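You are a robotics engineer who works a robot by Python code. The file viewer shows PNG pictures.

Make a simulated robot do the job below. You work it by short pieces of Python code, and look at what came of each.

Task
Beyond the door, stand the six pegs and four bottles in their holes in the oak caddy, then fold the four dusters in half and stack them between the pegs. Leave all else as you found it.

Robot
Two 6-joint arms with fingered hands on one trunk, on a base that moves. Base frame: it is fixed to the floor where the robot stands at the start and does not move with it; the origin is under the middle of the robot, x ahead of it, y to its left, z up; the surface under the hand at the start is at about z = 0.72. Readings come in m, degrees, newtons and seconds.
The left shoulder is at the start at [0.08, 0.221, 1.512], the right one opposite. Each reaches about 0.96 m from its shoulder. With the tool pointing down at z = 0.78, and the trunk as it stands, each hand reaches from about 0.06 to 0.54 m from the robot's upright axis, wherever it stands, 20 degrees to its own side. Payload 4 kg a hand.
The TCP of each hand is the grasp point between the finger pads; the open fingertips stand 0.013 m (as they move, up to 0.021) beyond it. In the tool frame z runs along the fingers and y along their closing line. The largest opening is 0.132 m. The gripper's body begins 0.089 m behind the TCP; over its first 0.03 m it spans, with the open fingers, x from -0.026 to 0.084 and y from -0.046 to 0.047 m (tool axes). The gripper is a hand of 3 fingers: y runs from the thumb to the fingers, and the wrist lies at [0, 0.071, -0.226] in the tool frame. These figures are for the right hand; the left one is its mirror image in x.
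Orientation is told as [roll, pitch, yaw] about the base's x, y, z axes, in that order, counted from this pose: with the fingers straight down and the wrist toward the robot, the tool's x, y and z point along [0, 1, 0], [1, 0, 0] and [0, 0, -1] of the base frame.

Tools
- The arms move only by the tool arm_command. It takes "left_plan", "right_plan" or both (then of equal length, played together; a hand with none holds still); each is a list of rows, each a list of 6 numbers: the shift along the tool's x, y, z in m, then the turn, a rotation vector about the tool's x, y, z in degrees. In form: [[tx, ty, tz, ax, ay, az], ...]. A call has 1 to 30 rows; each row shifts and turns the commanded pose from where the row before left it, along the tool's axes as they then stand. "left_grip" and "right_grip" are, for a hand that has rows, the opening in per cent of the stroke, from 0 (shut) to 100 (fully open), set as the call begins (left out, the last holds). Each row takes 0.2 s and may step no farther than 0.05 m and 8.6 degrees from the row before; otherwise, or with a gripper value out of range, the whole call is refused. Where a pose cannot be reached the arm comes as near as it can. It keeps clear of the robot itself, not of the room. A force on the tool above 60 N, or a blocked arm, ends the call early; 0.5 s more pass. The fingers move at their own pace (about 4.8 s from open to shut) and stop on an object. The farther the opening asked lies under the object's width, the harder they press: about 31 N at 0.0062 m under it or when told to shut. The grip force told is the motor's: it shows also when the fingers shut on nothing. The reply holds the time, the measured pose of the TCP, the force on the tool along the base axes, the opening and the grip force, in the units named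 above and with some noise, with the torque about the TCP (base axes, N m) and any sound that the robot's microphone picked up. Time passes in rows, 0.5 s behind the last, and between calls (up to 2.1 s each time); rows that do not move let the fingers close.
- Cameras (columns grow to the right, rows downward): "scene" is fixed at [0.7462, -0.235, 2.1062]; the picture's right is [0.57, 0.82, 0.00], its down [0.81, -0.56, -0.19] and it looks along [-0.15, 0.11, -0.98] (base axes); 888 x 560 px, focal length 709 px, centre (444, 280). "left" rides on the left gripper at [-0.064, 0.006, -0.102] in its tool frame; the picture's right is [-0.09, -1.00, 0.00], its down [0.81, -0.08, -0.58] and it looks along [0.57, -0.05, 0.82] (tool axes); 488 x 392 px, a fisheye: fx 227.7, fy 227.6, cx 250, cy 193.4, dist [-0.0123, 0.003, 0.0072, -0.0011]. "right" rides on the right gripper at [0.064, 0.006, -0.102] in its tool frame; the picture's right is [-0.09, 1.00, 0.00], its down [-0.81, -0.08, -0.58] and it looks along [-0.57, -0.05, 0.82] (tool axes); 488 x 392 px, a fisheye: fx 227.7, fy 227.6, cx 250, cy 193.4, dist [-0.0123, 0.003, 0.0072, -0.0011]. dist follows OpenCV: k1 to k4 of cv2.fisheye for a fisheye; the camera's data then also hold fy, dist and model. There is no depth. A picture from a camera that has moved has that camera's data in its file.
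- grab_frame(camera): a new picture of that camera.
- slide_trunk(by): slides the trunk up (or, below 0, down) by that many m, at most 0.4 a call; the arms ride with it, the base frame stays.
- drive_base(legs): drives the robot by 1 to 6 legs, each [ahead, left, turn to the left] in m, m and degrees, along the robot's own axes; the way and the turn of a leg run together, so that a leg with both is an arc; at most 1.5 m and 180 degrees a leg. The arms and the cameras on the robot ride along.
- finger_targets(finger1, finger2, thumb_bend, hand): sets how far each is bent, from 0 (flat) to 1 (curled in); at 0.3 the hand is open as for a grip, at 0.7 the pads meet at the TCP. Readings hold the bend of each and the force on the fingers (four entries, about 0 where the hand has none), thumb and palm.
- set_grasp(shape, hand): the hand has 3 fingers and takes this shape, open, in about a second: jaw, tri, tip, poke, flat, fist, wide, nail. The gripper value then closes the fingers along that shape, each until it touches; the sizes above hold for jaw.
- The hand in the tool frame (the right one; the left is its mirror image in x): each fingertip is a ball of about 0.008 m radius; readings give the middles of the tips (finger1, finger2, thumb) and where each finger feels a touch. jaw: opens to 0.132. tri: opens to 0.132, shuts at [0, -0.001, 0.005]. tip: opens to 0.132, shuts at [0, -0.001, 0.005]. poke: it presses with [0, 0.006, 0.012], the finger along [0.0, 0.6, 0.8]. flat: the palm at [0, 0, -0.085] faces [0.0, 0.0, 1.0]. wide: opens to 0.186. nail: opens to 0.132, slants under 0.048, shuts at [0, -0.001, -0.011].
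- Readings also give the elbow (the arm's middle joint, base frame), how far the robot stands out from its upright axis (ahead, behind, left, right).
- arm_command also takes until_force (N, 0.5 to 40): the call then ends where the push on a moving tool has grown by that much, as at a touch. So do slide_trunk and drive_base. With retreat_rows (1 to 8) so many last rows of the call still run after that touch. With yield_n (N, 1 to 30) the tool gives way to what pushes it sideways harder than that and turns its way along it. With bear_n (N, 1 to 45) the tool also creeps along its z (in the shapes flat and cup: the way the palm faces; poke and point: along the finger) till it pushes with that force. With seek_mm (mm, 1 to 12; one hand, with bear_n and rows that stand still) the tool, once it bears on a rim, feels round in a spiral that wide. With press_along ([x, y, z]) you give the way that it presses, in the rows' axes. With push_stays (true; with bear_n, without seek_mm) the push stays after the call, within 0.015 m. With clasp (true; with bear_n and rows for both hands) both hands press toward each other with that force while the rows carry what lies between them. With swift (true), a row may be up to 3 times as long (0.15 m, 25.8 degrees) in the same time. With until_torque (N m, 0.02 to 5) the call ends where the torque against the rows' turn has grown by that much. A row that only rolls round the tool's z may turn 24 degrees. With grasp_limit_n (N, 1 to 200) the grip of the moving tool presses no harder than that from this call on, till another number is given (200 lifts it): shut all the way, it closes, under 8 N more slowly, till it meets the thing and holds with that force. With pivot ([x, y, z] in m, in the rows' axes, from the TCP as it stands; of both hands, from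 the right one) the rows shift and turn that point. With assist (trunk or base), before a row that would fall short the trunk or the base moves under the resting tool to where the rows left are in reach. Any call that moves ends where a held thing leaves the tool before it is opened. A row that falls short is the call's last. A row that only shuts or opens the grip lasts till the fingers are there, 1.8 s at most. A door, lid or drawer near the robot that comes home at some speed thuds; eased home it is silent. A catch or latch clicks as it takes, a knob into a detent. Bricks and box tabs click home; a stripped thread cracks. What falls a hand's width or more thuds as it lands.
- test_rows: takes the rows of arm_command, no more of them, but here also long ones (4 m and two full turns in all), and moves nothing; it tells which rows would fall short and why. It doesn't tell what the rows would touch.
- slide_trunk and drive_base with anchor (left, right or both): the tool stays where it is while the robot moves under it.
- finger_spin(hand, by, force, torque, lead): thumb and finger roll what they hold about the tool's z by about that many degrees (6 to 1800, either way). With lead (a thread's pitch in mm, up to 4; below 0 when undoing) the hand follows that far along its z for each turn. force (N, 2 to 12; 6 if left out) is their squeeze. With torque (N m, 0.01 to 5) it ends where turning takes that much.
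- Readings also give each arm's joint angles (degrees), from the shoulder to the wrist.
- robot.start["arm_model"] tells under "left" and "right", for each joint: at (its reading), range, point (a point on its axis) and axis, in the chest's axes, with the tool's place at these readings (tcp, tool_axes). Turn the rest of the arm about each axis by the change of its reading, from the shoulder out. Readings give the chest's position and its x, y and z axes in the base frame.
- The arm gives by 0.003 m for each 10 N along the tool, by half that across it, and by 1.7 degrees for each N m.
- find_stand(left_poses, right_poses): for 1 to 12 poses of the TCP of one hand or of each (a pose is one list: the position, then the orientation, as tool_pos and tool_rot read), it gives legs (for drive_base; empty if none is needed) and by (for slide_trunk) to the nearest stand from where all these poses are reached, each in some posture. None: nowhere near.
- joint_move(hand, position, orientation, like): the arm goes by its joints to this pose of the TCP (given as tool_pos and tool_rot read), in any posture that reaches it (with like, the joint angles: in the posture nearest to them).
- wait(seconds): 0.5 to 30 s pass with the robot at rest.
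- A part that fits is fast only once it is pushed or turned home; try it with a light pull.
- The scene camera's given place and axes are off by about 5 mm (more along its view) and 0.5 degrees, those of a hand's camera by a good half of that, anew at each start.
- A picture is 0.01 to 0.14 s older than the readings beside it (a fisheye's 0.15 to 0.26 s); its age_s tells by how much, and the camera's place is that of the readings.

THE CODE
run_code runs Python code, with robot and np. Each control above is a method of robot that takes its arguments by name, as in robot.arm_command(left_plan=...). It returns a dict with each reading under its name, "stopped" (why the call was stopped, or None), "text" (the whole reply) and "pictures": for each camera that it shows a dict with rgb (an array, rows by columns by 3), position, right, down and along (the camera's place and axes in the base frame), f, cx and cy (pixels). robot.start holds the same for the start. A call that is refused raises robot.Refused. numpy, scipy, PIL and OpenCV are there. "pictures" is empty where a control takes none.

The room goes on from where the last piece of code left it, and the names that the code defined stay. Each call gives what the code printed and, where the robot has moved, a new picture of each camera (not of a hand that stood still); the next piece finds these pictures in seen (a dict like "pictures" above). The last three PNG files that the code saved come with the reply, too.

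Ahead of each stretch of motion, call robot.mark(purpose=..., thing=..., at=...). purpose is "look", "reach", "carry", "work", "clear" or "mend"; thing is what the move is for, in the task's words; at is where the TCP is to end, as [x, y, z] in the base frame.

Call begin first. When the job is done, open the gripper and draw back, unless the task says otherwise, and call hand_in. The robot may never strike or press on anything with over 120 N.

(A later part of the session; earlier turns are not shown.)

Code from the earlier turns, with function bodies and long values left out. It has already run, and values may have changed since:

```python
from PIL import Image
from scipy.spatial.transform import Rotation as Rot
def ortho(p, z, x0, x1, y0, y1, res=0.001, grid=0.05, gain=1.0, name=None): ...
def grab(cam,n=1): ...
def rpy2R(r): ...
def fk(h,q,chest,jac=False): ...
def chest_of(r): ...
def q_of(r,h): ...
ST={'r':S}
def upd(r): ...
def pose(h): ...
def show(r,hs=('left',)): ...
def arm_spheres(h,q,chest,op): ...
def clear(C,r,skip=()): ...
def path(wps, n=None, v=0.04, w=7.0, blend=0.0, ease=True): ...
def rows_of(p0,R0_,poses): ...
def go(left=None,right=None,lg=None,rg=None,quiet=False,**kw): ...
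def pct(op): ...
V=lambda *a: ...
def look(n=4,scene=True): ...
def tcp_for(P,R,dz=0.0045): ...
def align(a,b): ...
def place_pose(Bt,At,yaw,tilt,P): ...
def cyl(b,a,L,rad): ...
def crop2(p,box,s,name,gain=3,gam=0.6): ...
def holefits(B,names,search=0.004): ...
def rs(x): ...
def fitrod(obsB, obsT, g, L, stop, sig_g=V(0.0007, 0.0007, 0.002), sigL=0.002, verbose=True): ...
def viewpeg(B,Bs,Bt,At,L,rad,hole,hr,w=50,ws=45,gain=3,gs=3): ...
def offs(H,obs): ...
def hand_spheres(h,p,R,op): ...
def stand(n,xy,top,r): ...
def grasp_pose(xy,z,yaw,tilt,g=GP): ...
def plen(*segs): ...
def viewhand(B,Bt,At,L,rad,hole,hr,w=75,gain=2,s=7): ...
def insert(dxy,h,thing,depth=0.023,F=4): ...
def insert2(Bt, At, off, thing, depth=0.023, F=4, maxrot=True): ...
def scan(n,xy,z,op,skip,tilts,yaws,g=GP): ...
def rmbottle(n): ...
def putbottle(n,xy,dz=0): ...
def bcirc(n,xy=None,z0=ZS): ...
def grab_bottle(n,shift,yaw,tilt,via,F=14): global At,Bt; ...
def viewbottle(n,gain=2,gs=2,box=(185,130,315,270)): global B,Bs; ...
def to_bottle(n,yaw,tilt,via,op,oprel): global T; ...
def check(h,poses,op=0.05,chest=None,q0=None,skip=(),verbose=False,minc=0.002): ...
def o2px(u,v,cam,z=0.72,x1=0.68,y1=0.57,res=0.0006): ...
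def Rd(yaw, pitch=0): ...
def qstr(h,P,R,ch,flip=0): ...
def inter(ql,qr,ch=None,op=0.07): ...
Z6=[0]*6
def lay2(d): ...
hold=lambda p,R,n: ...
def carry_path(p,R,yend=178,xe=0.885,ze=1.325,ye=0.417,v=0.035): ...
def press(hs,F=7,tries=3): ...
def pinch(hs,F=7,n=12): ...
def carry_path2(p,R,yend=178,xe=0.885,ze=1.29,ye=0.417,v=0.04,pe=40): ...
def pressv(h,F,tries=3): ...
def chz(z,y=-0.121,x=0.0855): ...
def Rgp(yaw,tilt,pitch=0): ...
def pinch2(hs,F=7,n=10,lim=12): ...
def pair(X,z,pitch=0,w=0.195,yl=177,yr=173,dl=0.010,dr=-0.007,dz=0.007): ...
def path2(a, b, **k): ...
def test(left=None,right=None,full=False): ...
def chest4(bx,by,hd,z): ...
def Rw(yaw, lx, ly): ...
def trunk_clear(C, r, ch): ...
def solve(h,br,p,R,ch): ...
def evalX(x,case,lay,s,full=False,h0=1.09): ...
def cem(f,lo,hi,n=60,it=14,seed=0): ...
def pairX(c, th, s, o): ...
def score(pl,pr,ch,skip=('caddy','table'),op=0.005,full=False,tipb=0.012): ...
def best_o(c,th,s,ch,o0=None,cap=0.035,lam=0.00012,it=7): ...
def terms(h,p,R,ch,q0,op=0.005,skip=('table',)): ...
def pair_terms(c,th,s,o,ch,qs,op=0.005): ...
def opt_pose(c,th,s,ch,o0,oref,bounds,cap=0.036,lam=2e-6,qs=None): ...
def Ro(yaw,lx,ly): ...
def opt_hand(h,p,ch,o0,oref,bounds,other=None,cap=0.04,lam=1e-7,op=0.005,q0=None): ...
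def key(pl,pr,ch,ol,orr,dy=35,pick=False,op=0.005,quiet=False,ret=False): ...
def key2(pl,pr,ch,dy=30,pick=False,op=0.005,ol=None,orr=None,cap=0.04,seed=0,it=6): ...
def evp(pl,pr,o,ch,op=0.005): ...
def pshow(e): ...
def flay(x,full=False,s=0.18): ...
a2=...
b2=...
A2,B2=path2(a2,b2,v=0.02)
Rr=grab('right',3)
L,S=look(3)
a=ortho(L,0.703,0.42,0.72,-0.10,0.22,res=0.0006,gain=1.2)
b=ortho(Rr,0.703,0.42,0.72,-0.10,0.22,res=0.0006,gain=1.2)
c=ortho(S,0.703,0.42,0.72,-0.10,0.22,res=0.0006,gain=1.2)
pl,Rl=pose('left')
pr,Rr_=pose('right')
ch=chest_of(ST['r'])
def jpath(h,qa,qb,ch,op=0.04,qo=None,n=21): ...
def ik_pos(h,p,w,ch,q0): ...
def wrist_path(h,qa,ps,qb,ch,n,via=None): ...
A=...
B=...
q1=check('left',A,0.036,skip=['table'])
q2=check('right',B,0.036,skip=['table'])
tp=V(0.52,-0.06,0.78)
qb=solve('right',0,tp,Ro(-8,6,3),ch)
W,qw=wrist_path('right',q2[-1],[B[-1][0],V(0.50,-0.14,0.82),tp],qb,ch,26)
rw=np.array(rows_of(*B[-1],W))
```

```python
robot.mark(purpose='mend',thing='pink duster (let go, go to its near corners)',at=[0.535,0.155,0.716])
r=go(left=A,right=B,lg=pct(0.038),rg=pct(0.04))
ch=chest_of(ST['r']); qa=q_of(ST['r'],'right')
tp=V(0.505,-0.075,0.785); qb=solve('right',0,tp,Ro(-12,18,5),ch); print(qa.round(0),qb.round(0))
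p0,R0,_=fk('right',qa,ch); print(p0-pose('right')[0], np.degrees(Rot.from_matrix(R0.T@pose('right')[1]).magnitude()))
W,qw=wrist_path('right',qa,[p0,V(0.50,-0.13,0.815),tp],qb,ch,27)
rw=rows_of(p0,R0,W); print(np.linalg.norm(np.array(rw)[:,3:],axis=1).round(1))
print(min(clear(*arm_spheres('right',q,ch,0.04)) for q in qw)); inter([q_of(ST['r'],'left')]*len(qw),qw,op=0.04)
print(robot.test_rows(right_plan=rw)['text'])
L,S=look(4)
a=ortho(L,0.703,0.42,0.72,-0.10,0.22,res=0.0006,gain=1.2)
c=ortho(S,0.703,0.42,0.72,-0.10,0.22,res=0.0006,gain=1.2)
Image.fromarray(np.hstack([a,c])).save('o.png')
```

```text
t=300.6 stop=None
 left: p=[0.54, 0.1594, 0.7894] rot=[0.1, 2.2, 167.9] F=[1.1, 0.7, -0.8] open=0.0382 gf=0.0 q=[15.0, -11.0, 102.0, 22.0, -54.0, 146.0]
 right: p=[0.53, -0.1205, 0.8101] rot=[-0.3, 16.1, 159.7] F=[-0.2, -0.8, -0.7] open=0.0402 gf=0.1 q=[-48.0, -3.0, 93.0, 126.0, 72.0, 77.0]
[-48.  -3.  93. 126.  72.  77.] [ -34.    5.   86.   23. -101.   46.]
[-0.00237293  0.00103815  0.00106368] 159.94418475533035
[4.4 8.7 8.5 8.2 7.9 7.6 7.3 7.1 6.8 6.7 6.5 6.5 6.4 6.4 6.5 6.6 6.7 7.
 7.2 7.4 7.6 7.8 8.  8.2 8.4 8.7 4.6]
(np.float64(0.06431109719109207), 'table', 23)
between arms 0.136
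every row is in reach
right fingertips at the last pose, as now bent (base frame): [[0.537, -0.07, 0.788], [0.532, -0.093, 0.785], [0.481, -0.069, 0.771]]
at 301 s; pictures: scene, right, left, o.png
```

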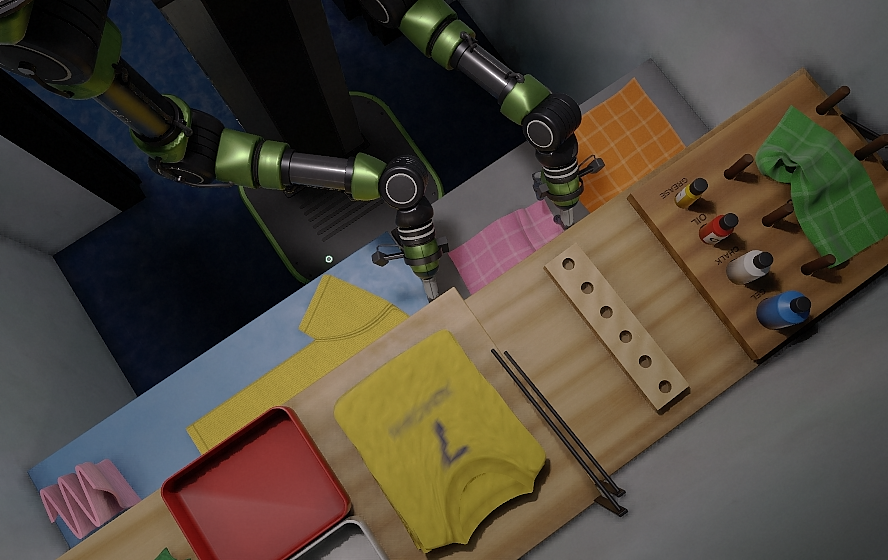

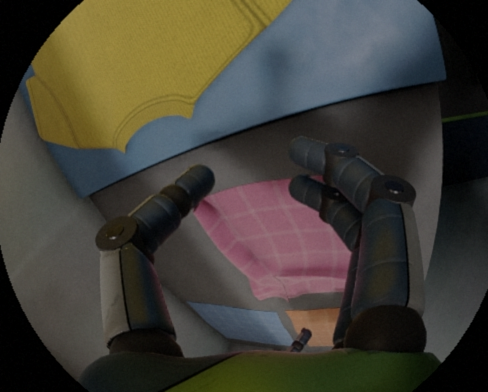

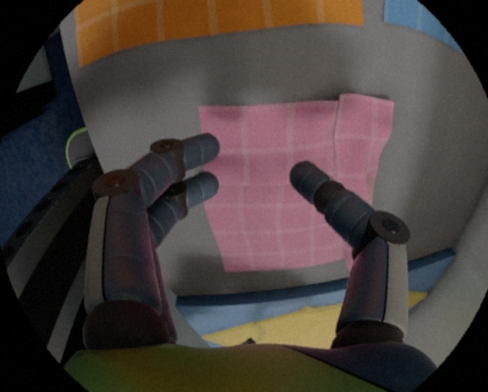

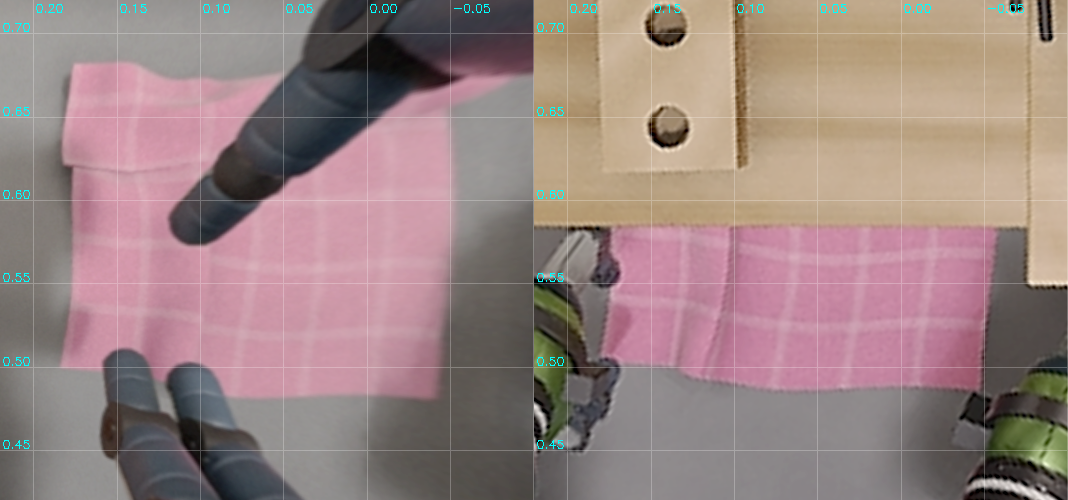

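```python
R0=np.array([[0,1,0],[1,0,0],[0,0,-1.]])
pm,Rm,_=fk('right',qa,ch); print(pm-pose('right')[0], np.degrees(Rot.from_matrix(Rm.T@pose('right')[1]).magnitude()))
assert np.degrees(Rot.from_matrix(Rm.T@pose('right')[1]).magnitude())<1.5
W,qw=wrist_path('right',qa,[pm,V(0.50,-0.13,0.815),tp],qb,ch,28)
rw=rows_of(pm,Rm,W); print(np.linalg.norm(np.array(rw)[:,3:],axis=1).max())
t=robot.test_rows(right_plan=rw)['text']; assert 'every row' in t
r=upd(robot.arm_command(right_plan=rw)); show(r,['right']); print(r['text'][-300:])
```

```text
[-0.00237293  0.00103815  0.00106368] 0.129853050004983
8.431673636114988
t=306.8 stop=None
 right: p=[0.5068, -0.0759, 0.7838] rot=[8.5, -16.5, -13.1] F=[-0.5, 0.0, -0.5] open=0.0402 gf=0.2 q=[-35.0, 4.0, 86.0, 22.0, -102.0, 46.0]
w a turn about the tool's z of: [120.0, -230.0]
trunk travel left (down, up): [-0.674, 0.166]
robot x, y, heading: [0.0837, -0.1239, -0.3]
stands out: [0.52, 0.29, 0.37, 0.32]
chest position: [0.0866, -0.12, 1.4215]
chest axes: [[1.0, -0.0037, -0.0014], [0.0037, 1.0, -0.0006], [0.0014, 0.0006, 1.0]]
at 307 s; pictures: scene, right
```

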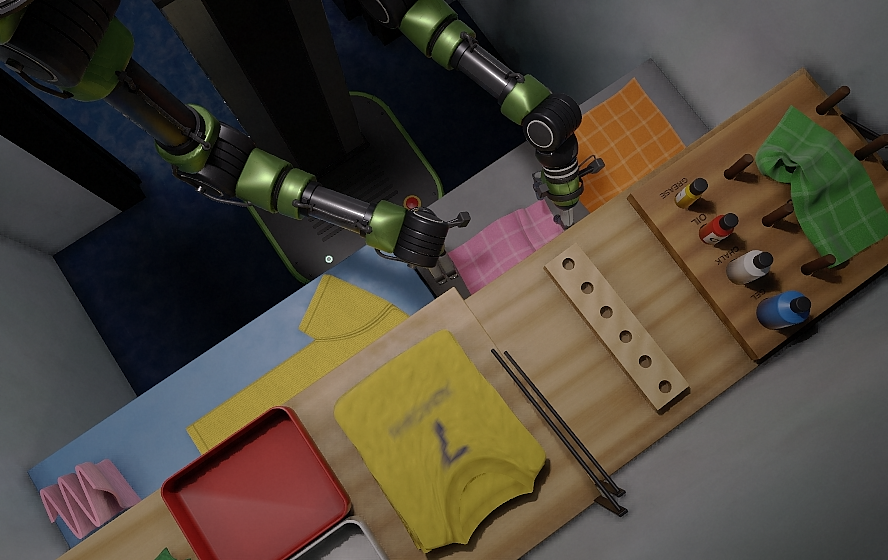

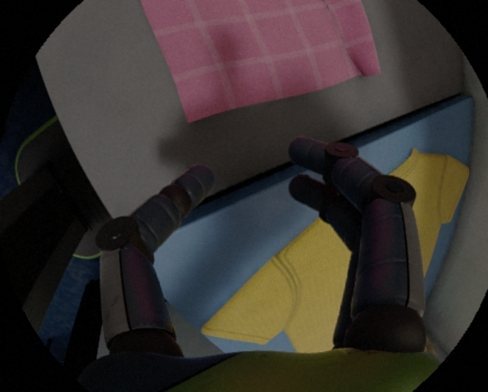

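```python
c2=chest4(0.0837,-0.072,0,1.4215)
def chk2(A,B,ch=None,op=0.01,ql=None,qr=None,skip=('table',),minc=0.002):
    q1=check('left',A,op,chest=ch,q0=ql,skip=skip,minc=minc); q2=check('right',B,op,chest=ch,q0=qr,skip=skip,minc=minc); inter(q1,q2,ch=ch,op=op)
    c=ch or chest_of(ST['r'])
    print('  trunk',[round(min(trunk_clear(*arm_spheres(h,q,c,op),c) for q in qs),3) for h,qs in (('left',q1),('right',q2))],'j6',np.array(q1)[:,4].min().round(0),np.array(q2)[:,4].min().round(0),'j7',np.abs(np.array(q1)[:,5]).max().round(0),np.abs(np.array(q2)[:,5]).max().round(0),'j4',np.array(q1)[:,2].min().round(0),np.array(q2)[:,2].min().round(0))
    return q1,q2
pl,Rl=pose('left'); pr,Rr_=pose('right'); sh=V(0,0.05,0)
RL=Rd(167); RR=Rd(-2,-1.7)
a=[(pl+sh,Rl),(V(0.535,0.155,0.755),RL),(V(0.534,0.150,0.735),RL),(V(0.534,0.150,0.7175),RL)]
b=[(pr+sh,Rr_),(V(0.518,-0.026,0.75),Ro(-6,10,2)),(V(0.521,-0.026,0.731),Ro(-3,4,0)),(V(0.521,-0.026,0.7175),RR)]
A,B=path2(a,b,v=0.025,w=5,blend=0.4)
q1,q2=chk2(A,B,c2,op=0.04,minc=None)
def pr2(X,z,ll,lr,yl=167,yr=-2,w=0.195,yc=0.062): return (V(X,yc+w/2,z),Ro(yl,ll,0)),(V(X,yc-w/2,z),Ro(yr,lr,0))
wp=[(A[-1],B[-1]),pr2(0.52,0.74,3,10,w=0.185),pr2(0.54,0.85,10,24),pr2(0.555,0.945,12,30),pr2(0.545,0.92,10,28),pr2(0.505,0.89,5,22),pr2(0.37,0.745,0,8),pr2(0.355,0.73,0,6)]
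A2,B2=path2([w[0] for w in wp],[w[1] for w in wp],v=0.025)
q3,q4=chk2(A2,B2,c2,ql=q1[-1],qr=q2[-1],minc=None)
```

```text
left: n=6 ik_err=0.0000 jmargin=14 maxjstep=4 clear=(0.092, 'shelf', 32, 0) qend=[  2. -10.  89.  15. -41. 157.]
right: n=6 ik_err=0.0001 jmargin=10 maxjstep=10 clear=(0.019, 'shelf', 34, 4) qend=[ -32.   24.   47.   21. -103.   32.]
between arms 0.06
  trunk [np.float64(0.04), np.float64(0.091)] j6 -52.0 -105.0 j7 158.0 44.0 j4 89.0 47.0
left: n=23 ik_err=0.0000 jmargin=11 maxjstep=5 clear=(0.028, 'shelf', 19, 9) qend=[ 10. -36. 108.  25. -37. 142.]
right: n=23 ik_err=0.0440 jmargin=0 maxjstep=11 clear=(0.022, 'shelf', 34, 0) qend=[ -46.   -4.   86.   26. -105.   50.]
between arms 0.063
  trunk [np.float64(0.003), np.float64(0.061)] j6 -63.0 -115.0 j7 161.0 50.0 j4 91.0 54.0
at 307 s; pictures: none, as the robot has not moved
```

```python
print('proxy at the earlier stop',trunk_clear(*arm_spheres('left',np.array([16.8,-23.6,118.4,16.8,-53.4,155.4]),chest_of(ST['r']),0.01),chest_of(ST['r'])))
c2=chest4(0.0837,-0.062,0,1.4215); sh=V(0,0.06,0); RL=Rd(165)
a=[(pl+sh,Rl),(V(0.535,0.157,0.755),RL),(V(0.534,0.150,0.735),RL),(V(0.534,0.150,0.7175),RL)]
b=[(pr+sh,Rr_),(V(0.518,-0.026,0.75),Ro(-6,10,2)),(V(0.521,-0.026,0.731),Ro(-3,4,0)),(V(0.521,-0.026,0.7175),RR)]
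A,B=path2(a,b,v=0.025,w=5,blend=0.4)
q1,q2=chk2(A,B,c2,op=0.04,minc=None)
def pr2(X,z,ll,lr,yl=165,yr=-2,w=0.195,yc=0.055,ly=0): return (V(X,yc+w/2,z),Ro(yl,ll,0)),(V(X,yc-w/2,z),Ro(yr,lr,ly))
wp=[(A[-1],B[-1]),pr2(0.515,0.74,3,10,w=0.185,yc=0.06),pr2(0.535,0.85,10,28,ly=10),pr2(0.553,0.945,12,38,ly=16),pr2(0.543,0.92,10,36,ly=15),pr2(0.505,0.89,5,30,ly=12),pr2(0.375,0.75,0,8),pr2(0.36,0.735,0,6)]
A2,B2=path2([w[0] for w in wp],[w[1] for w in wp],v=0.025)
q3,q4=chk2(A2,B2,c2,ql=q1[-1],qr=q2[-1],minc=None)
```

```text
proxy at the earlier stop 0.003656500019666359
left: n=6 ik_err=0.0000 jmargin=15 maxjstep=4 clear=(0.092, 'shelf', 32, 0) qend=[  1. -10.  89.  16. -41. 156.]
right: n=6 ik_err=0.0001 jmargin=9 maxjstep=10 clear=(0.019, 'shelf', 34, 4) qend=[ -31.   23.   49.   20. -104.   32.]
between arms 0.06
  trunk [np.float64(0.04), np.float64(0.09)] j6 -53.0 -106.0 j7 157.0 44.0 j4 89.0 49.0
left: n=23 ik_err=0.0000 jmargin=10 maxjstep=5 clear=(0.032, 'shelf', 19, 10) qend=[  4. -36. 109.  20. -37. 149.]
right: n=23 ik_err=0.0001 jmargin=5 maxjstep=12 clear=(0.024, 'shelf', 34, 0) qend=[ -44.   -5.   89.   25. -107.   48.]
between arms 0.062
  trunk [np.float64(0.025), np.float64(0.062)] j6 -63.0 -110.0 j7 162.0 48.0 j4 91.0 56.0
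at 307 s; pictures: none, as the robot has not moved
```

```python
r=upd(robot.drive_base(legs=[[0,0.06,0]])); show(r,['left','right']); print(r['robot x, y, heading'])
pl,Rl=pose('left'); pr,Rr_=pose('right')
a=[(pl,Rl),(V(0.535,0.157,0.755),RL),(V(0.534,0.150,0.735),RL),(V(0.534,0.150,0.7175),RL)]
b=[(pr,Rr_),(V(0.518,-0.026,0.75),Ro(-6,10,2)),(V(0.521,-0.026,0.731),Ro(-3,4,0)),(V(0.521,-0.026,0.7175),RR)]
A,B=path2(a,b,v=0.025,w=5,blend=0.4)
chk2(A,B,op=0.04); t=test(A,B); assert 'every row' in t
r=go(left=A,right=B)
Rr=grab('right',3); L=look(3,False)
crop2(L,(100,50,400,300),2.5,'l.png',gain=1.4,gam=1.0); crop2(Rr,(100,50,400,300),2.5,'r.png',gain=2.2,gam=0.9)
```

```text
t=308.6 stop=None
 left: p=[0.5406, 0.2174, 0.7899] rot=[0.0, 2.1, 167.8] F=[0.7, 1.4, -0.4] open=0.0382 gf=0.2 q=[15.0, -11.0, 102.0, 22.0, -54.0, 146.0]
 right: p=[0.5073, -0.0179, 0.7839] rot=[8.6, -16.5, -13.2] F=[-0.9, 0.5, -0.5] open=0.0402 gf=0.1 q=[-35.0, 5.0, 86.0, 22.0, -102.0, 46.0]
[0.0869, -0.0641, -0.1]
left: n=6 ik_err=0.0000 jmargin=16 maxjstep=4 clear=(0.091, 'shelf', 32, 0) qend=[  2. -10.  89.  16. -41. 155.]
right: n=6 ik_err=0.0001 jmargin=9 maxjstep=10 clear=(0.019, 'shelf', 34, 4) qend=[ -31.   23.   48.   20. -104.   32.]
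between arms 0.06
  trunk [np.float64(0.039), np.float64(0.091)] j6 -53.0 -106.0 j7 156.0 44.0 j4 89.0 48.0
every row is in reach
left fingertips at the last pose, as now bent (base frame): [[0.511, 0.169, 0.712], [0.505, 0.145, 0.712], [0.561, 0.143, 0.713]]
right fingertips at the last pose, as now bent (base frame): [[0.55, -0.014, 0.713], [0.549, -0.038, 0.713], [0.492, -0.024, 0.713]]
t=310.4 stop=None
 left: p=[0.5335, 0.1504, 0.7176] rot=[-0.1, 0.1, 164.9] F=[0.7, 1.4, -0.4] open=0.0382 gf=0.0 q=[2.0, -10.0, 90.0, 16.0, -41.0, 154.0]
 right: p=[0.521, -0.0249, 0.7174] rot=[0.0, -1.7, -2.1] F=[-0.4, 0.3, -0.7] open=0.0402 gf=0.1 q=[-32.0, 22.0, 49.0, 21.0, -104.0, 33.0]
at 310 s; pictures: scene, right, left, l.png, r.png
```

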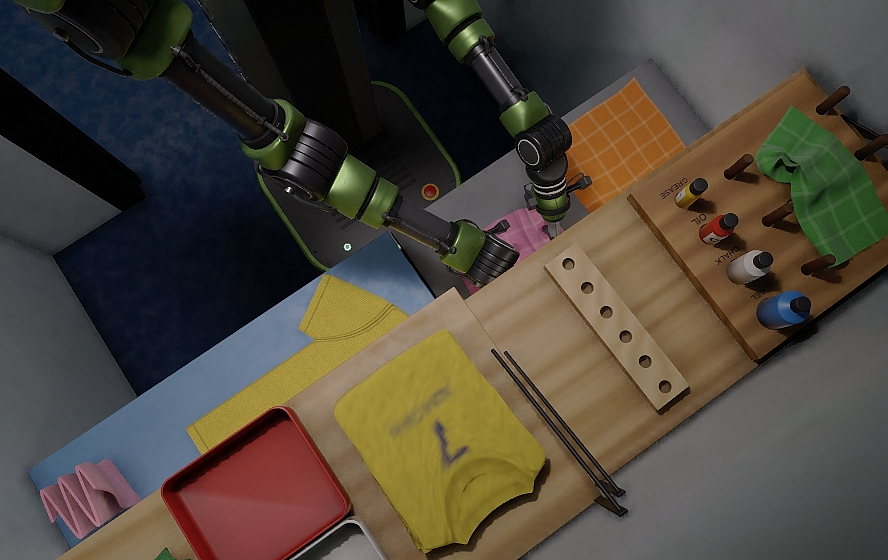

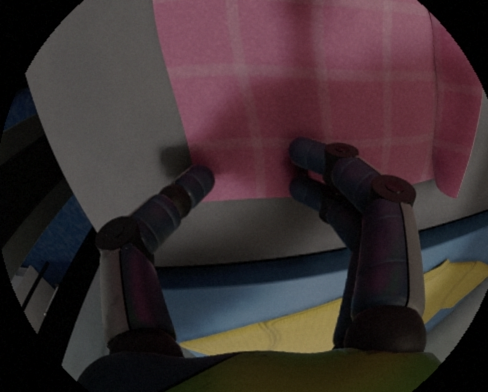

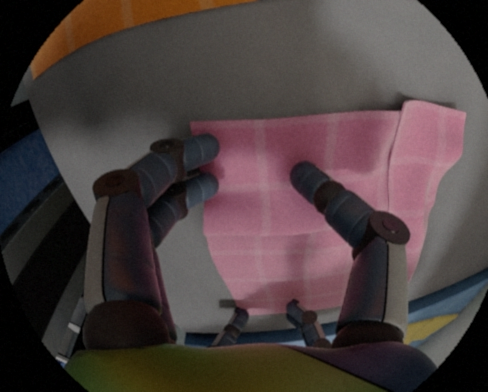

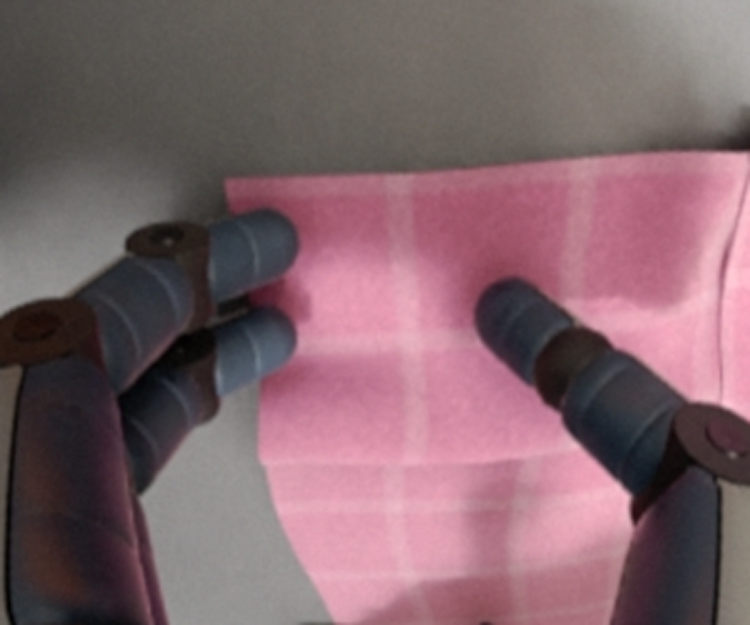

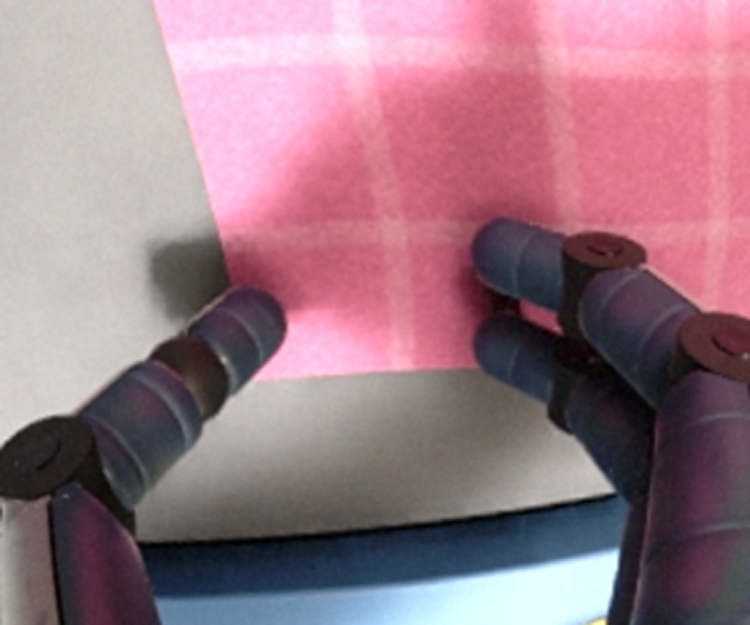

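```python
r=press(['left','right'],8.5)
r=pinch2(['left','right'],8.5,n=9,lim=14)
Rr=grab('right',3); L=look(3,False)
crop2(L,(100,50,400,300),2.5,'l.png',gain=1.4,gam=1.0); crop2(Rr,(100,50,400,300),2.5,'r.png',gain=2.2,gam=0.9)
```

```text
press [10.2, 9.3] [0.7151, 0.715]
t=313.8 stop=stopped in row 1 (left hand): the held thing left the tool; the commanded pose is now the measured one
 left: p=[0.5339, 0.1509, 0.7146] rot=[0.0, -0.2, 165.0] F=[-0.8, 1.2, 6.3] open=0.0105 gf=0.1 q=[2.0, -10.0, 89.0, 16.0, -41.0, 154.0]
 right: p=[0.5242, -0.0249, 0.716] rot=[0.0, -1.7, -2.1] F=[1.7, -0.2, 1.5] open=0.0226 gf=3.0 q=[-31.0, 23.0, 48.0, 20.0, -103.0, 32.0]
[[-0.0116, 0.009, 0.0046], [0.0118, 0.0144, 0.0054], [-0.0001, -0.0137, 0.0045]]
[[0.0118, 0.0041, 0.0054], [-0.0119, 0.0203, 0.0065], [0.0002, -0.0299, 0.0035]]
at 314 s; pictures: scene, right, left, l.png, r.png
```

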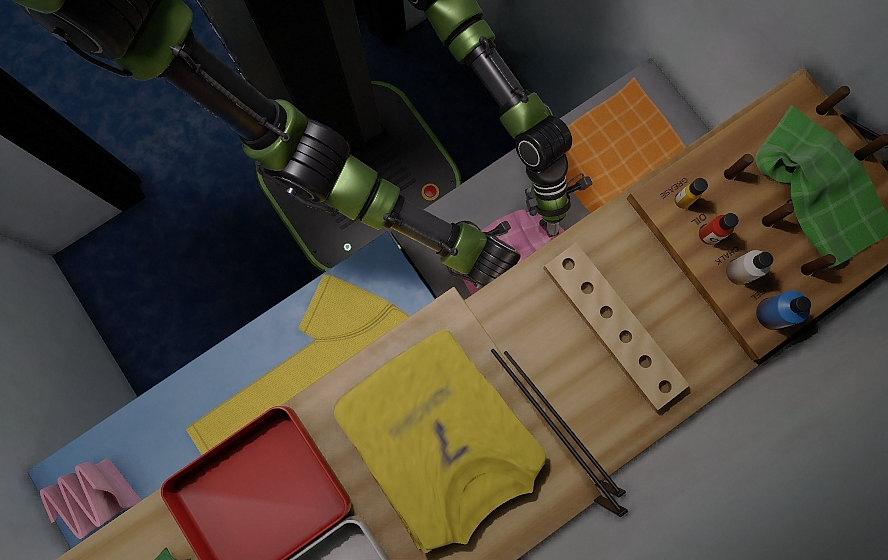

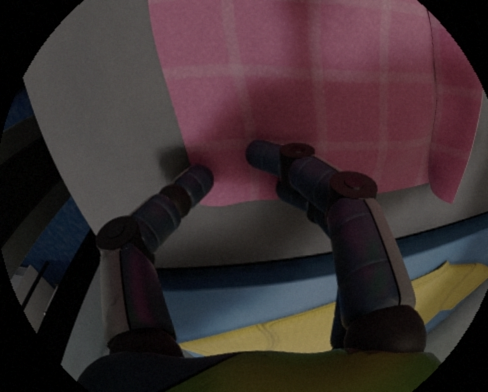

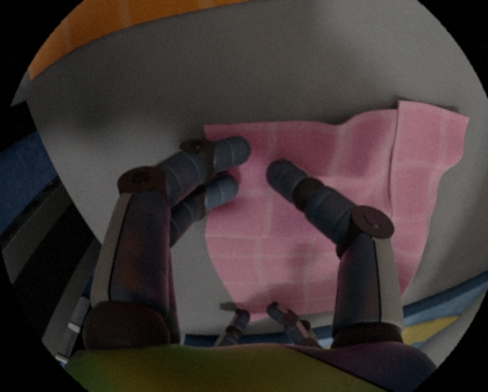

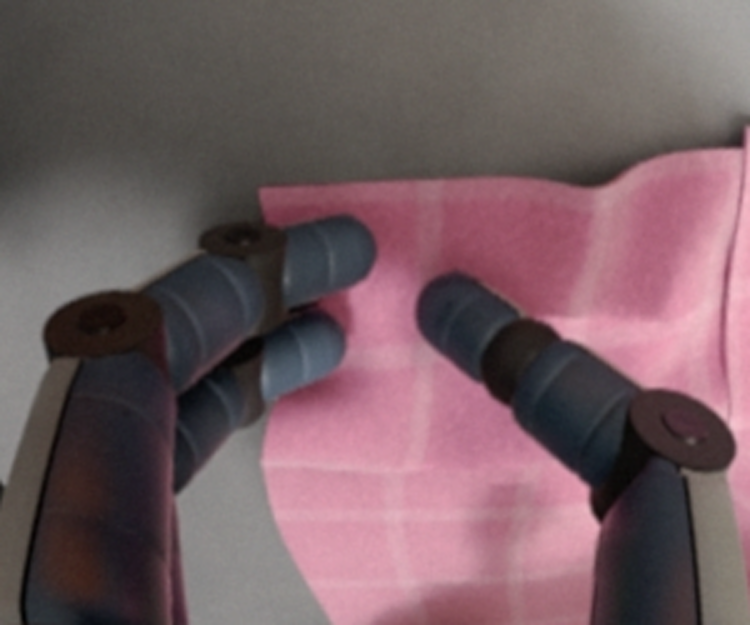

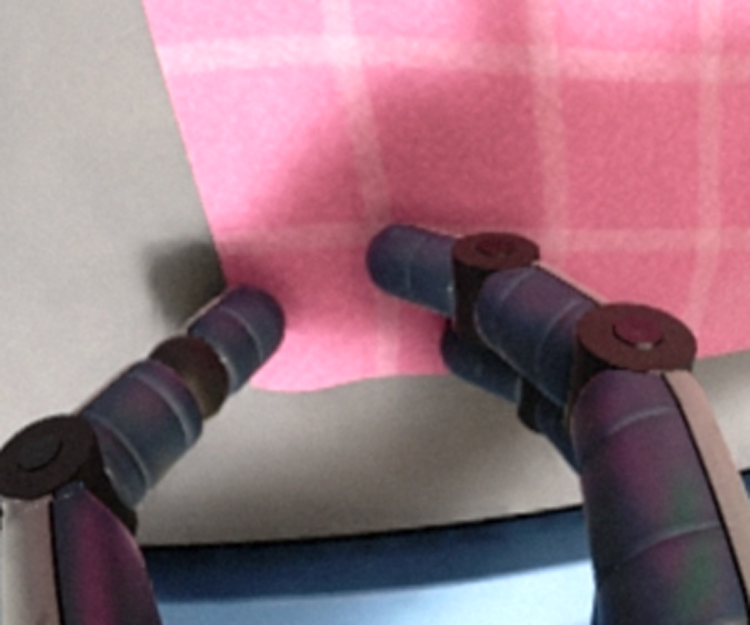

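```python
def cop(r,r0,h):
    R=rpy2R(r[h+'_tool_rot']); F=R.T@(np.array(r[h+'_force'])-np.array(r0[h+'_force'])); M=R.T@(np.array(r[h+'_moment'])-np.array(r0[h+'_moment']))
    return -F[2],(M[0]+0.013*F[1])/F[2],-(M[1]-0.013*F[0])/F[2]
def level_press(hs,F=10,tries=3,tgt=0.1):
    r0=ST['r']
    r=upd(robot.arm_command(bear_n=F,**{h+'_plan':[Z6]*4 for h in hs}))
    for k in range(tries):
        a={};ok=True
        for h in hs:
            f,y,x=cop(r,r0,h); yt=r[h+'_opening']/2+0.008; u=y/yt-tgt; print(k,h,'F',round(f,1),'share',round(y/yt,2),'x',round(x,4),'z',r[h+'_tool_pos'][2],'pitch',r[h+'_tool_rot'][1])
            d=-np.clip(u,-1,1)*1.0 if (abs(u)>0.35 and f>3) else 0
            if d!=0 or f<F-3: ok=False
            a[h+'_plan']=[[0,0,0,float(d),0,0],Z6,Z6]
        if ok or k==tries-1: break
        r=upd(robot.arm_command(bear_n=F,**a))
    return r
def close_fixed(hs,n=10,lim=20,dz=0.0):
    a={h+'_plan':[[0,0,dz/n,0,0,0]]*n for h in hs}; a.update({h+'_grip':0 for h in hs})
    r=upd(robot.arm_command(grasp_limit_n=lim,**a)); show(r,hs)
    for h in hs: print(r[h+'_fingertips'])
    return r
robot.mark(purpose='mend',thing='near corners of the pink duster (pinch came up empty)',at=[0.545,0.15,0.715])
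pl,Rl=pose('left'); pr,Rr_=pose('right')
RL=Rd(165,-0.8); RR=Rd(-2,-1.0); tl=V(0.549,0.148,0.7175); tr=V(0.529,-0.025,0.7175); up=V(0,0,0.008)
A=[(pl+up*0.6,Rl),(pl+up,Rl)]+path([(pl+up,Rl),(tl+up*0.7,RL)],n=5)+[(tl+up*0.3,RL),(tl,RL)]
B=[(pr+up*0.6,Rr_),(pr+up,Rr_)]+path([(pr+up,Rr_),(tr+up*0.7,RR)],n=5)+[(tr+up*0.3,RR),(tr,RR)]
chk2(A,B,op=0.056)
r=go(left=A,right=B,lg=pct(0.056),rg=pct(0.056))
r=level_press(['left','right'],10)
```

```text
left: n=9 ik_err=0.0000 jmargin=15 maxjstep=1 clear=(0.101, 'shelf', 34, 6) qend=[  1.  -7.  87.  15. -42. 156.]
right: n=9 ik_err=0.0001 jmargin=10 maxjstep=1 clear=(0.015, 'shelf', 34, 6) qend=[ -31.   25.   44.   20. -103.   31.]
between arms 0.058
  trunk [np.float64(0.048), np.float64(0.172)] j6 -43.0 -105.0 j7 157.0 32.0 j4 87.0 44.0
t=316.1 stop=None
 left: p=[0.5483, 0.1479, 0.716] rot=[-0.1, -0.7, 165.0] F=[0.9, 1.7, 0.0] open=0.0562 gf=0.0 q=[1.0, -8.0, 87.0, 15.0, -42.0, 156.0]
 right: p=[0.5274, -0.0249, 0.7169] rot=[-0.3, -0.8, -2.1] F=[-0.3, 0.1, -0.7] open=0.055 gf=0.0 q=[-31.0, 25.0, 46.0, 20.0, -104.0, 32.0]
0 left F 12.5 share -0.67 x -0.0122 z 0.7144 pitch 0.2
0 right F 11.5 share -0.67 x 0.0058 z 0.7149 pitch -0.5
1 left F 10.4 share 0.34 x -0.0202 z 0.7148 pitch 0.3
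1 right F 11.8 share -0.4 x 0.008 z 0.7152 pitch -0.1
2 left F 8.7 share 0.04 x -0.0164 z 0.7145 pitch 0.3
2 right F 8.6 share 0.82 x 0.0017 z 0.715 pitch 0.2
at 319 s; pictures: scene, right, left
```

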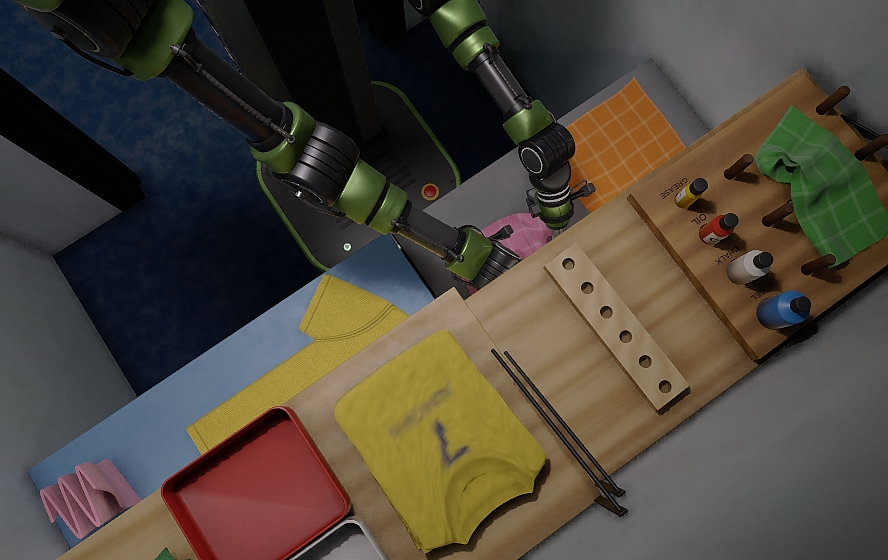

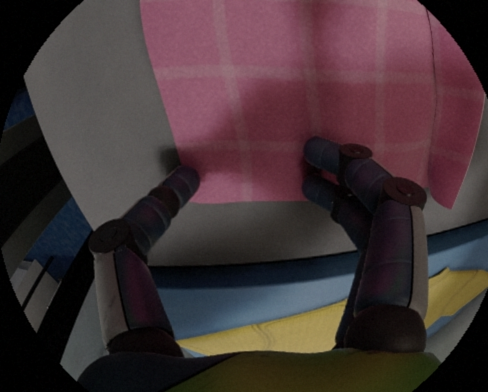

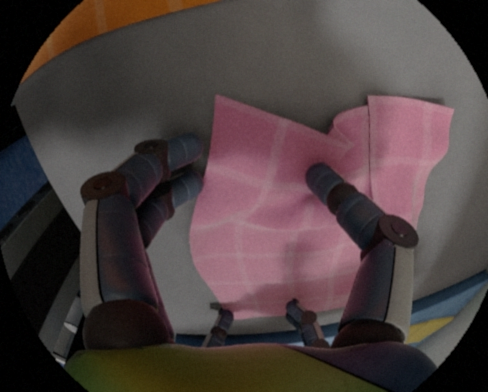

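```python
r=close_fixed(['left','right'],n=11,lim=20,dz=0.001)
Rr=grab('right',3); L=look(3,False)
crop2(L,(100,50,400,300),2.5,'l.png',gain=1.4,gam=1.0); crop2(Rr,(100,50,400,300),2.5,'r.png',gain=2.2,gam=0.9)
```

```text
t=324.6 stop=None
 left: p=[0.5481, 0.1479, 0.7116] rot=[-0.1, 0.2, 165.1] F=[-1.2, 0.8, 5.8] open=0.0113 gf=19.4 q=[2.0, -8.0, 86.0, 16.0, -40.0, 155.0]
 right: p=[0.5297, -0.0243, 0.7144] rot=[0.0, 0.0, -2.2] F=[-1.3, -0.6, 10.6] open=0.0109 gf=20.1 q=[-31.0, 27.0, 41.0, 21.0, -102.0, 31.0]
[[-0.0118, 0.0069, 0.0034], [0.0121, 0.0072, 0.0015], [0.0007, -0.0065, -0.0007]]
[[0.0128, 0.0232, 0.0037], [-0.0123, 0.0255, 0.0037], [-0.0004, 0.01, -0.0023]]
at 325 s; pictures: scene, right, left, l.png, r.png
```

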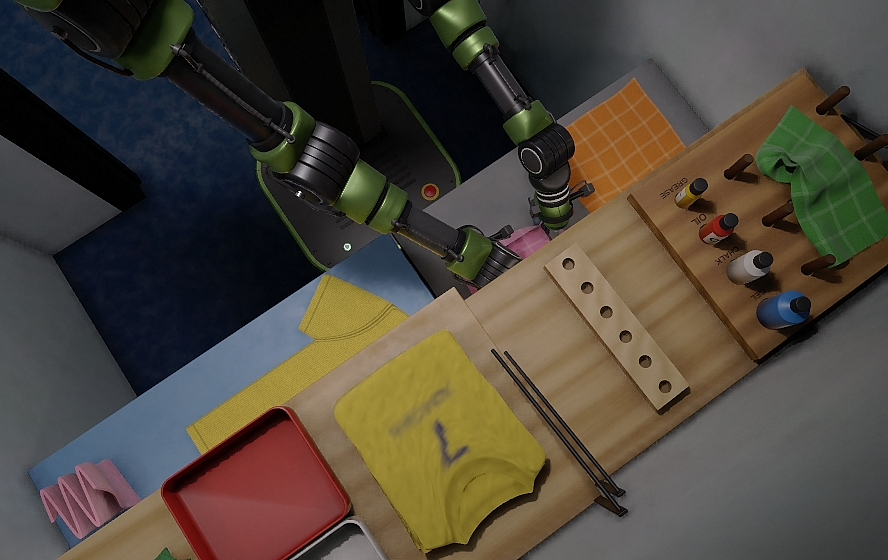

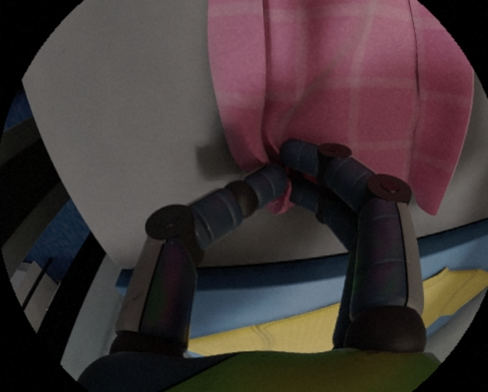

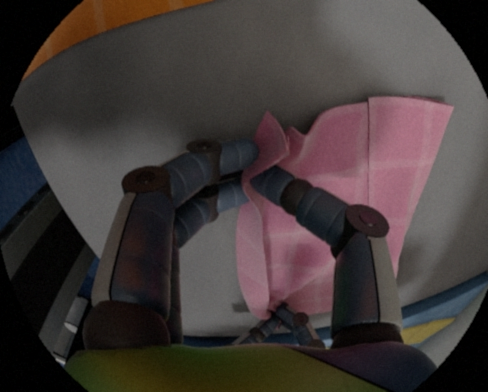

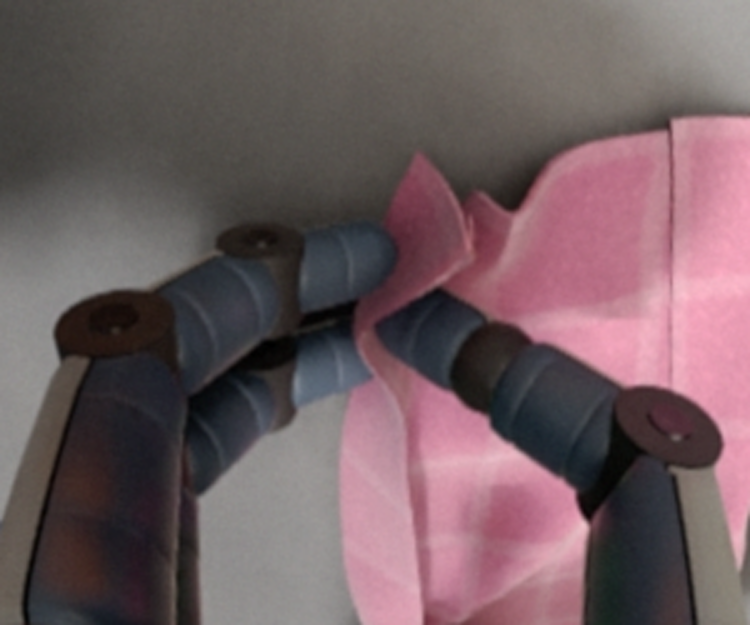

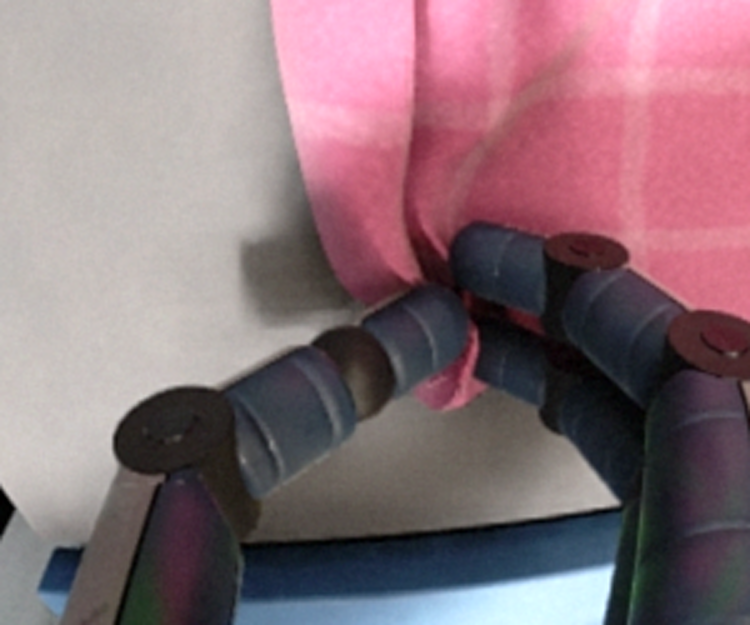

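```python
robot.mark(purpose='mend',thing='pink duster (hang it smooth and lay it flat near the table edge)',at=[0.36,0.152,0.735])
pl,Rl=pose('left'); pr,Rr_=pose('right')
def pr2(X,z,ll,lr,yl=166,yr=-2,w=0.195,yc=0.055,ly=0,dz=0.018):
    Rr=Ro(yr,lr,ly); return (V(X,yc+w/2,z),Ro(yl,ll,0)),(V(X,yc-w/2,z-dz)-Rr@V(0,0.017,0),Rr)
wp=[((pl,Rl),(pr,Rr_)),pr2(0.538,0.742,3,9,w=0.18,yc=0.06,dz=0.002),pr2(0.54,0.85,10,26,ly=9,dz=0.012),pr2(0.556,0.94,12,36,ly=15)]
A,B=path2([w[0] for w in wp],[w[1] for w in wp],v=0.025)
chk2(A,B); t=test(A,B); assert 'every row' in t
r=go(left=A,right=B)
Rr=grab('right',3); L,S=look(3)
crop2(L,(0,0,488,392),1.5,'l.png',gain=1.4,gam=0.8); crop2(Rr,(0,0,488,392),1.5,'r.png',gain=1.8,gam=0.8)
crop2(S,(380,140,620,340),4,'s.png',gain=1.4,gam=0.8)
```

```text
left: n=11 ik_err=0.0000 jmargin=10 maxjstep=5 clear=(0.023, 'shelf', 19, 10) qend=[  2. -14. 126.  12. -63. 162.]
right: n=11 ik_err=0.0000 jmargin=8 maxjstep=13 clear=(0.019, 'shelf', 34, 0) qend=[ -30.   -3.  113.   16. -106.   32.]
between arms 0.059
  trunk [np.float64(0.034), np.float64(0.067)] j6 -63.0 -107.0 j7 162.0 35.0 j4 88.0 49.0
every row is in reach
left fingertips at the last pose, as now bent (base frame): [[0.554, 0.166, 0.933], [0.548, 0.142, 0.933], [0.562, 0.151, 0.939]]
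right fingertips at the last pose, as now bent (base frame): [[0.562, -0.031, 0.921], [0.565, -0.054, 0.916], [0.548, -0.043, 0.915]]
t=327.4 stop=None
 left: p=[0.5566, 0.1516, 0.9371] rot=[-2.9, 11.3, 165.8] F=[1.0, -2.8, -2.3] open=0.0109 gf=19.7 q=[2.0, -14.0, 126.0, 12.0, -62.0, 162.0]
 right: p=[0.5416, -0.0399, 0.909] rot=[18.8, -34.7, -7.5] F=[-1.4, 4.9, 1.1] open=0.0062 gf=20.1 q=[-31.0, -3.0, 113.0, 16.0, -106.0, 31.0]
at 328 s; pictures: scene, right, left, l.png, r.png, s.png
```

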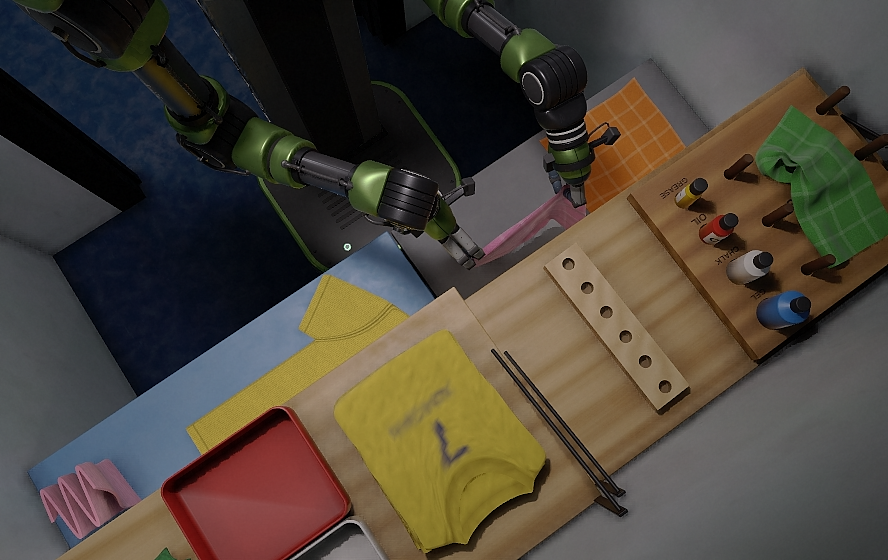

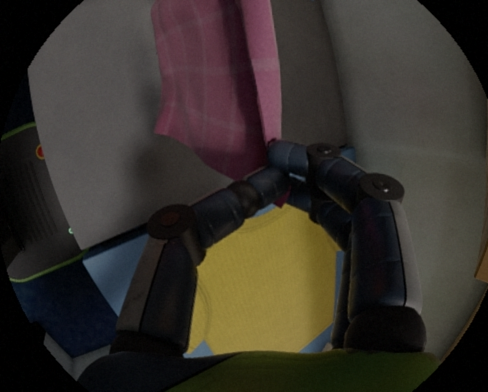

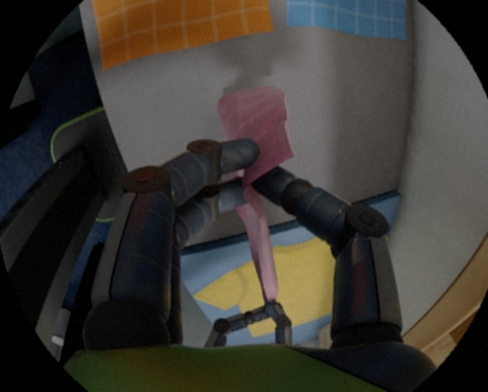

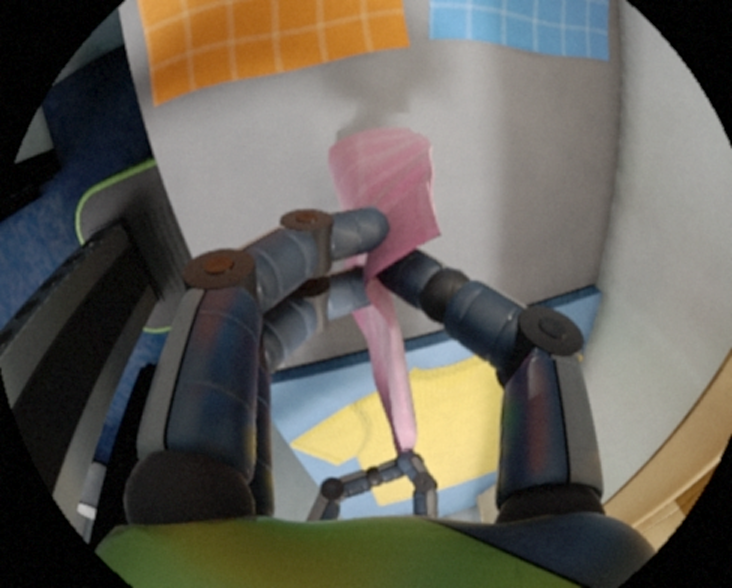

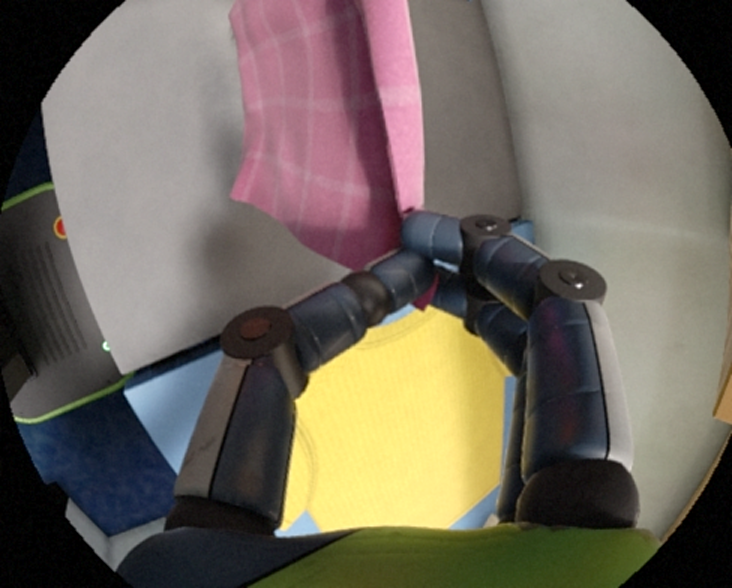

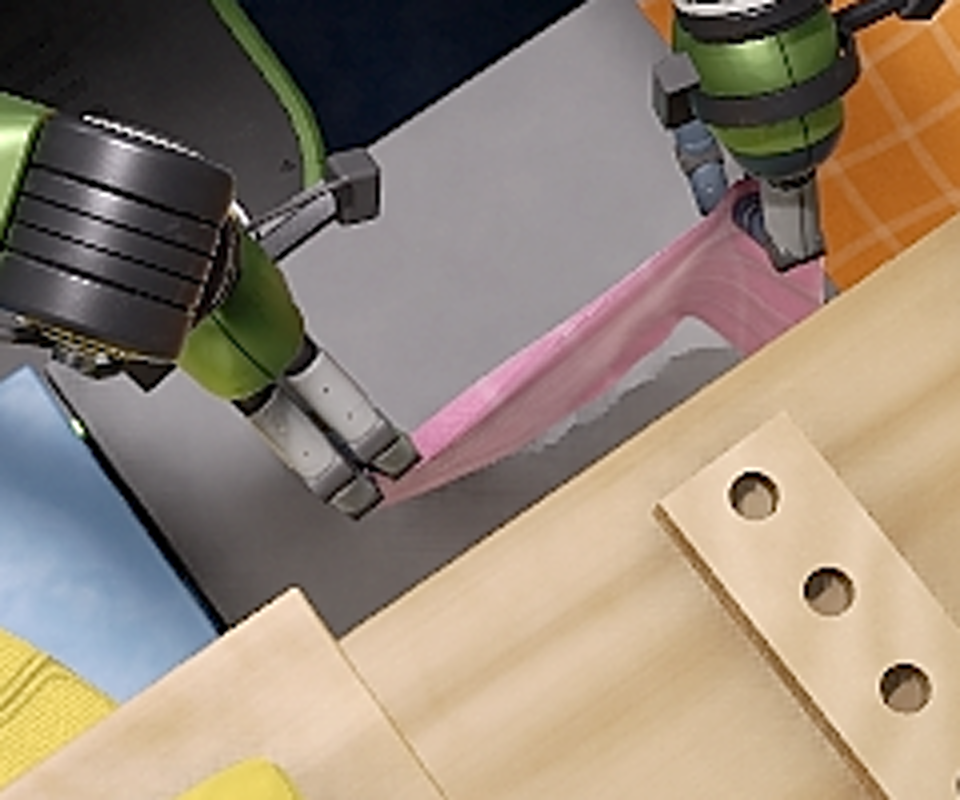

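```python
pl,Rl=pose('left'); pr,Rr_=pose('right')
k=dict(w=0.187,yc=0.056)
wp=[((pl,Rl),(pr,Rr_)),pr2(0.555,0.922,11,35,ly=14,**k),pr2(0.52,0.895,7,30,ly=12,**k),pr2(0.40,0.775,0,12,ly=3,dz=0.012,**k),pr2(0.367,0.735,0,6,dz=0.003,**k)]
A,B=path2([w[0] for w in wp],[w[1] for w in wp],v=0.022)
chk2(A,B); t=test(A,B); assert 'every row' in t
r=go(left=A,right=B)
Rr=grab('right',3); L,S=look(3)
a=ortho(L,0.703,0.34,0.64,-0.10,0.22,res=0.0006,gain=1.2)
b=ortho(Rr,0.703,0.34,0.64,-0.10,0.22,res=0.0006,gain=1.6)
c=ortho(S,0.703,0.34,0.64,-0.10,0.22,res=0.0006,gain=1.2)
Image.fromarray(np.hstack([a,b,c])).save('o.png')
```

```text
left: n=14 ik_err=0.0000 jmargin=9 maxjstep=3 clear=(0.031, 'shelf', 19, 0) qend=[  3. -35. 109.  18. -36. 152.]
right: n=14 ik_err=0.0000 jmargin=9 maxjstep=3 clear=(0.077, 'shelf', 3, 0) qend=[ -46.   -5.   88.   26. -105.   50.]
between arms 0.073
  trunk [np.float64(0.027), np.float64(0.061)] j6 -61.0 -106.0 j7 163.0 50.0 j4 109.0 88.0
every row is in reach
left fingertips at the last pose, as now bent (base frame): [[0.364, 0.164, 0.731], [0.358, 0.141, 0.732], [0.374, 0.149, 0.736]]
right fingertips at the last pose, as now bent (base frame): [[0.367, -0.026, 0.728], [0.371, -0.05, 0.727], [0.36, -0.038, 0.733]]
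t=333.0 stop=None
 left: p=[0.3673, 0.1512, 0.7344] rot=[-0.2, 0.3, 165.8] F=[1.0, -0.8, -0.9] open=0.0109 gf=19.8 q=[4.0, -35.0, 109.0, 20.0, -36.0, 150.0]
 right: p=[0.3497, -0.0378, 0.7296] rot=[0.0, -6.0, -2.2] F=[0.1, 2.3, -0.3] open=0.0066 gf=19.6 q=[-47.0, -6.0, 88.0, 26.0, -105.0, 50.0]
at 333 s; pictures: scene, right, left, o.png
```

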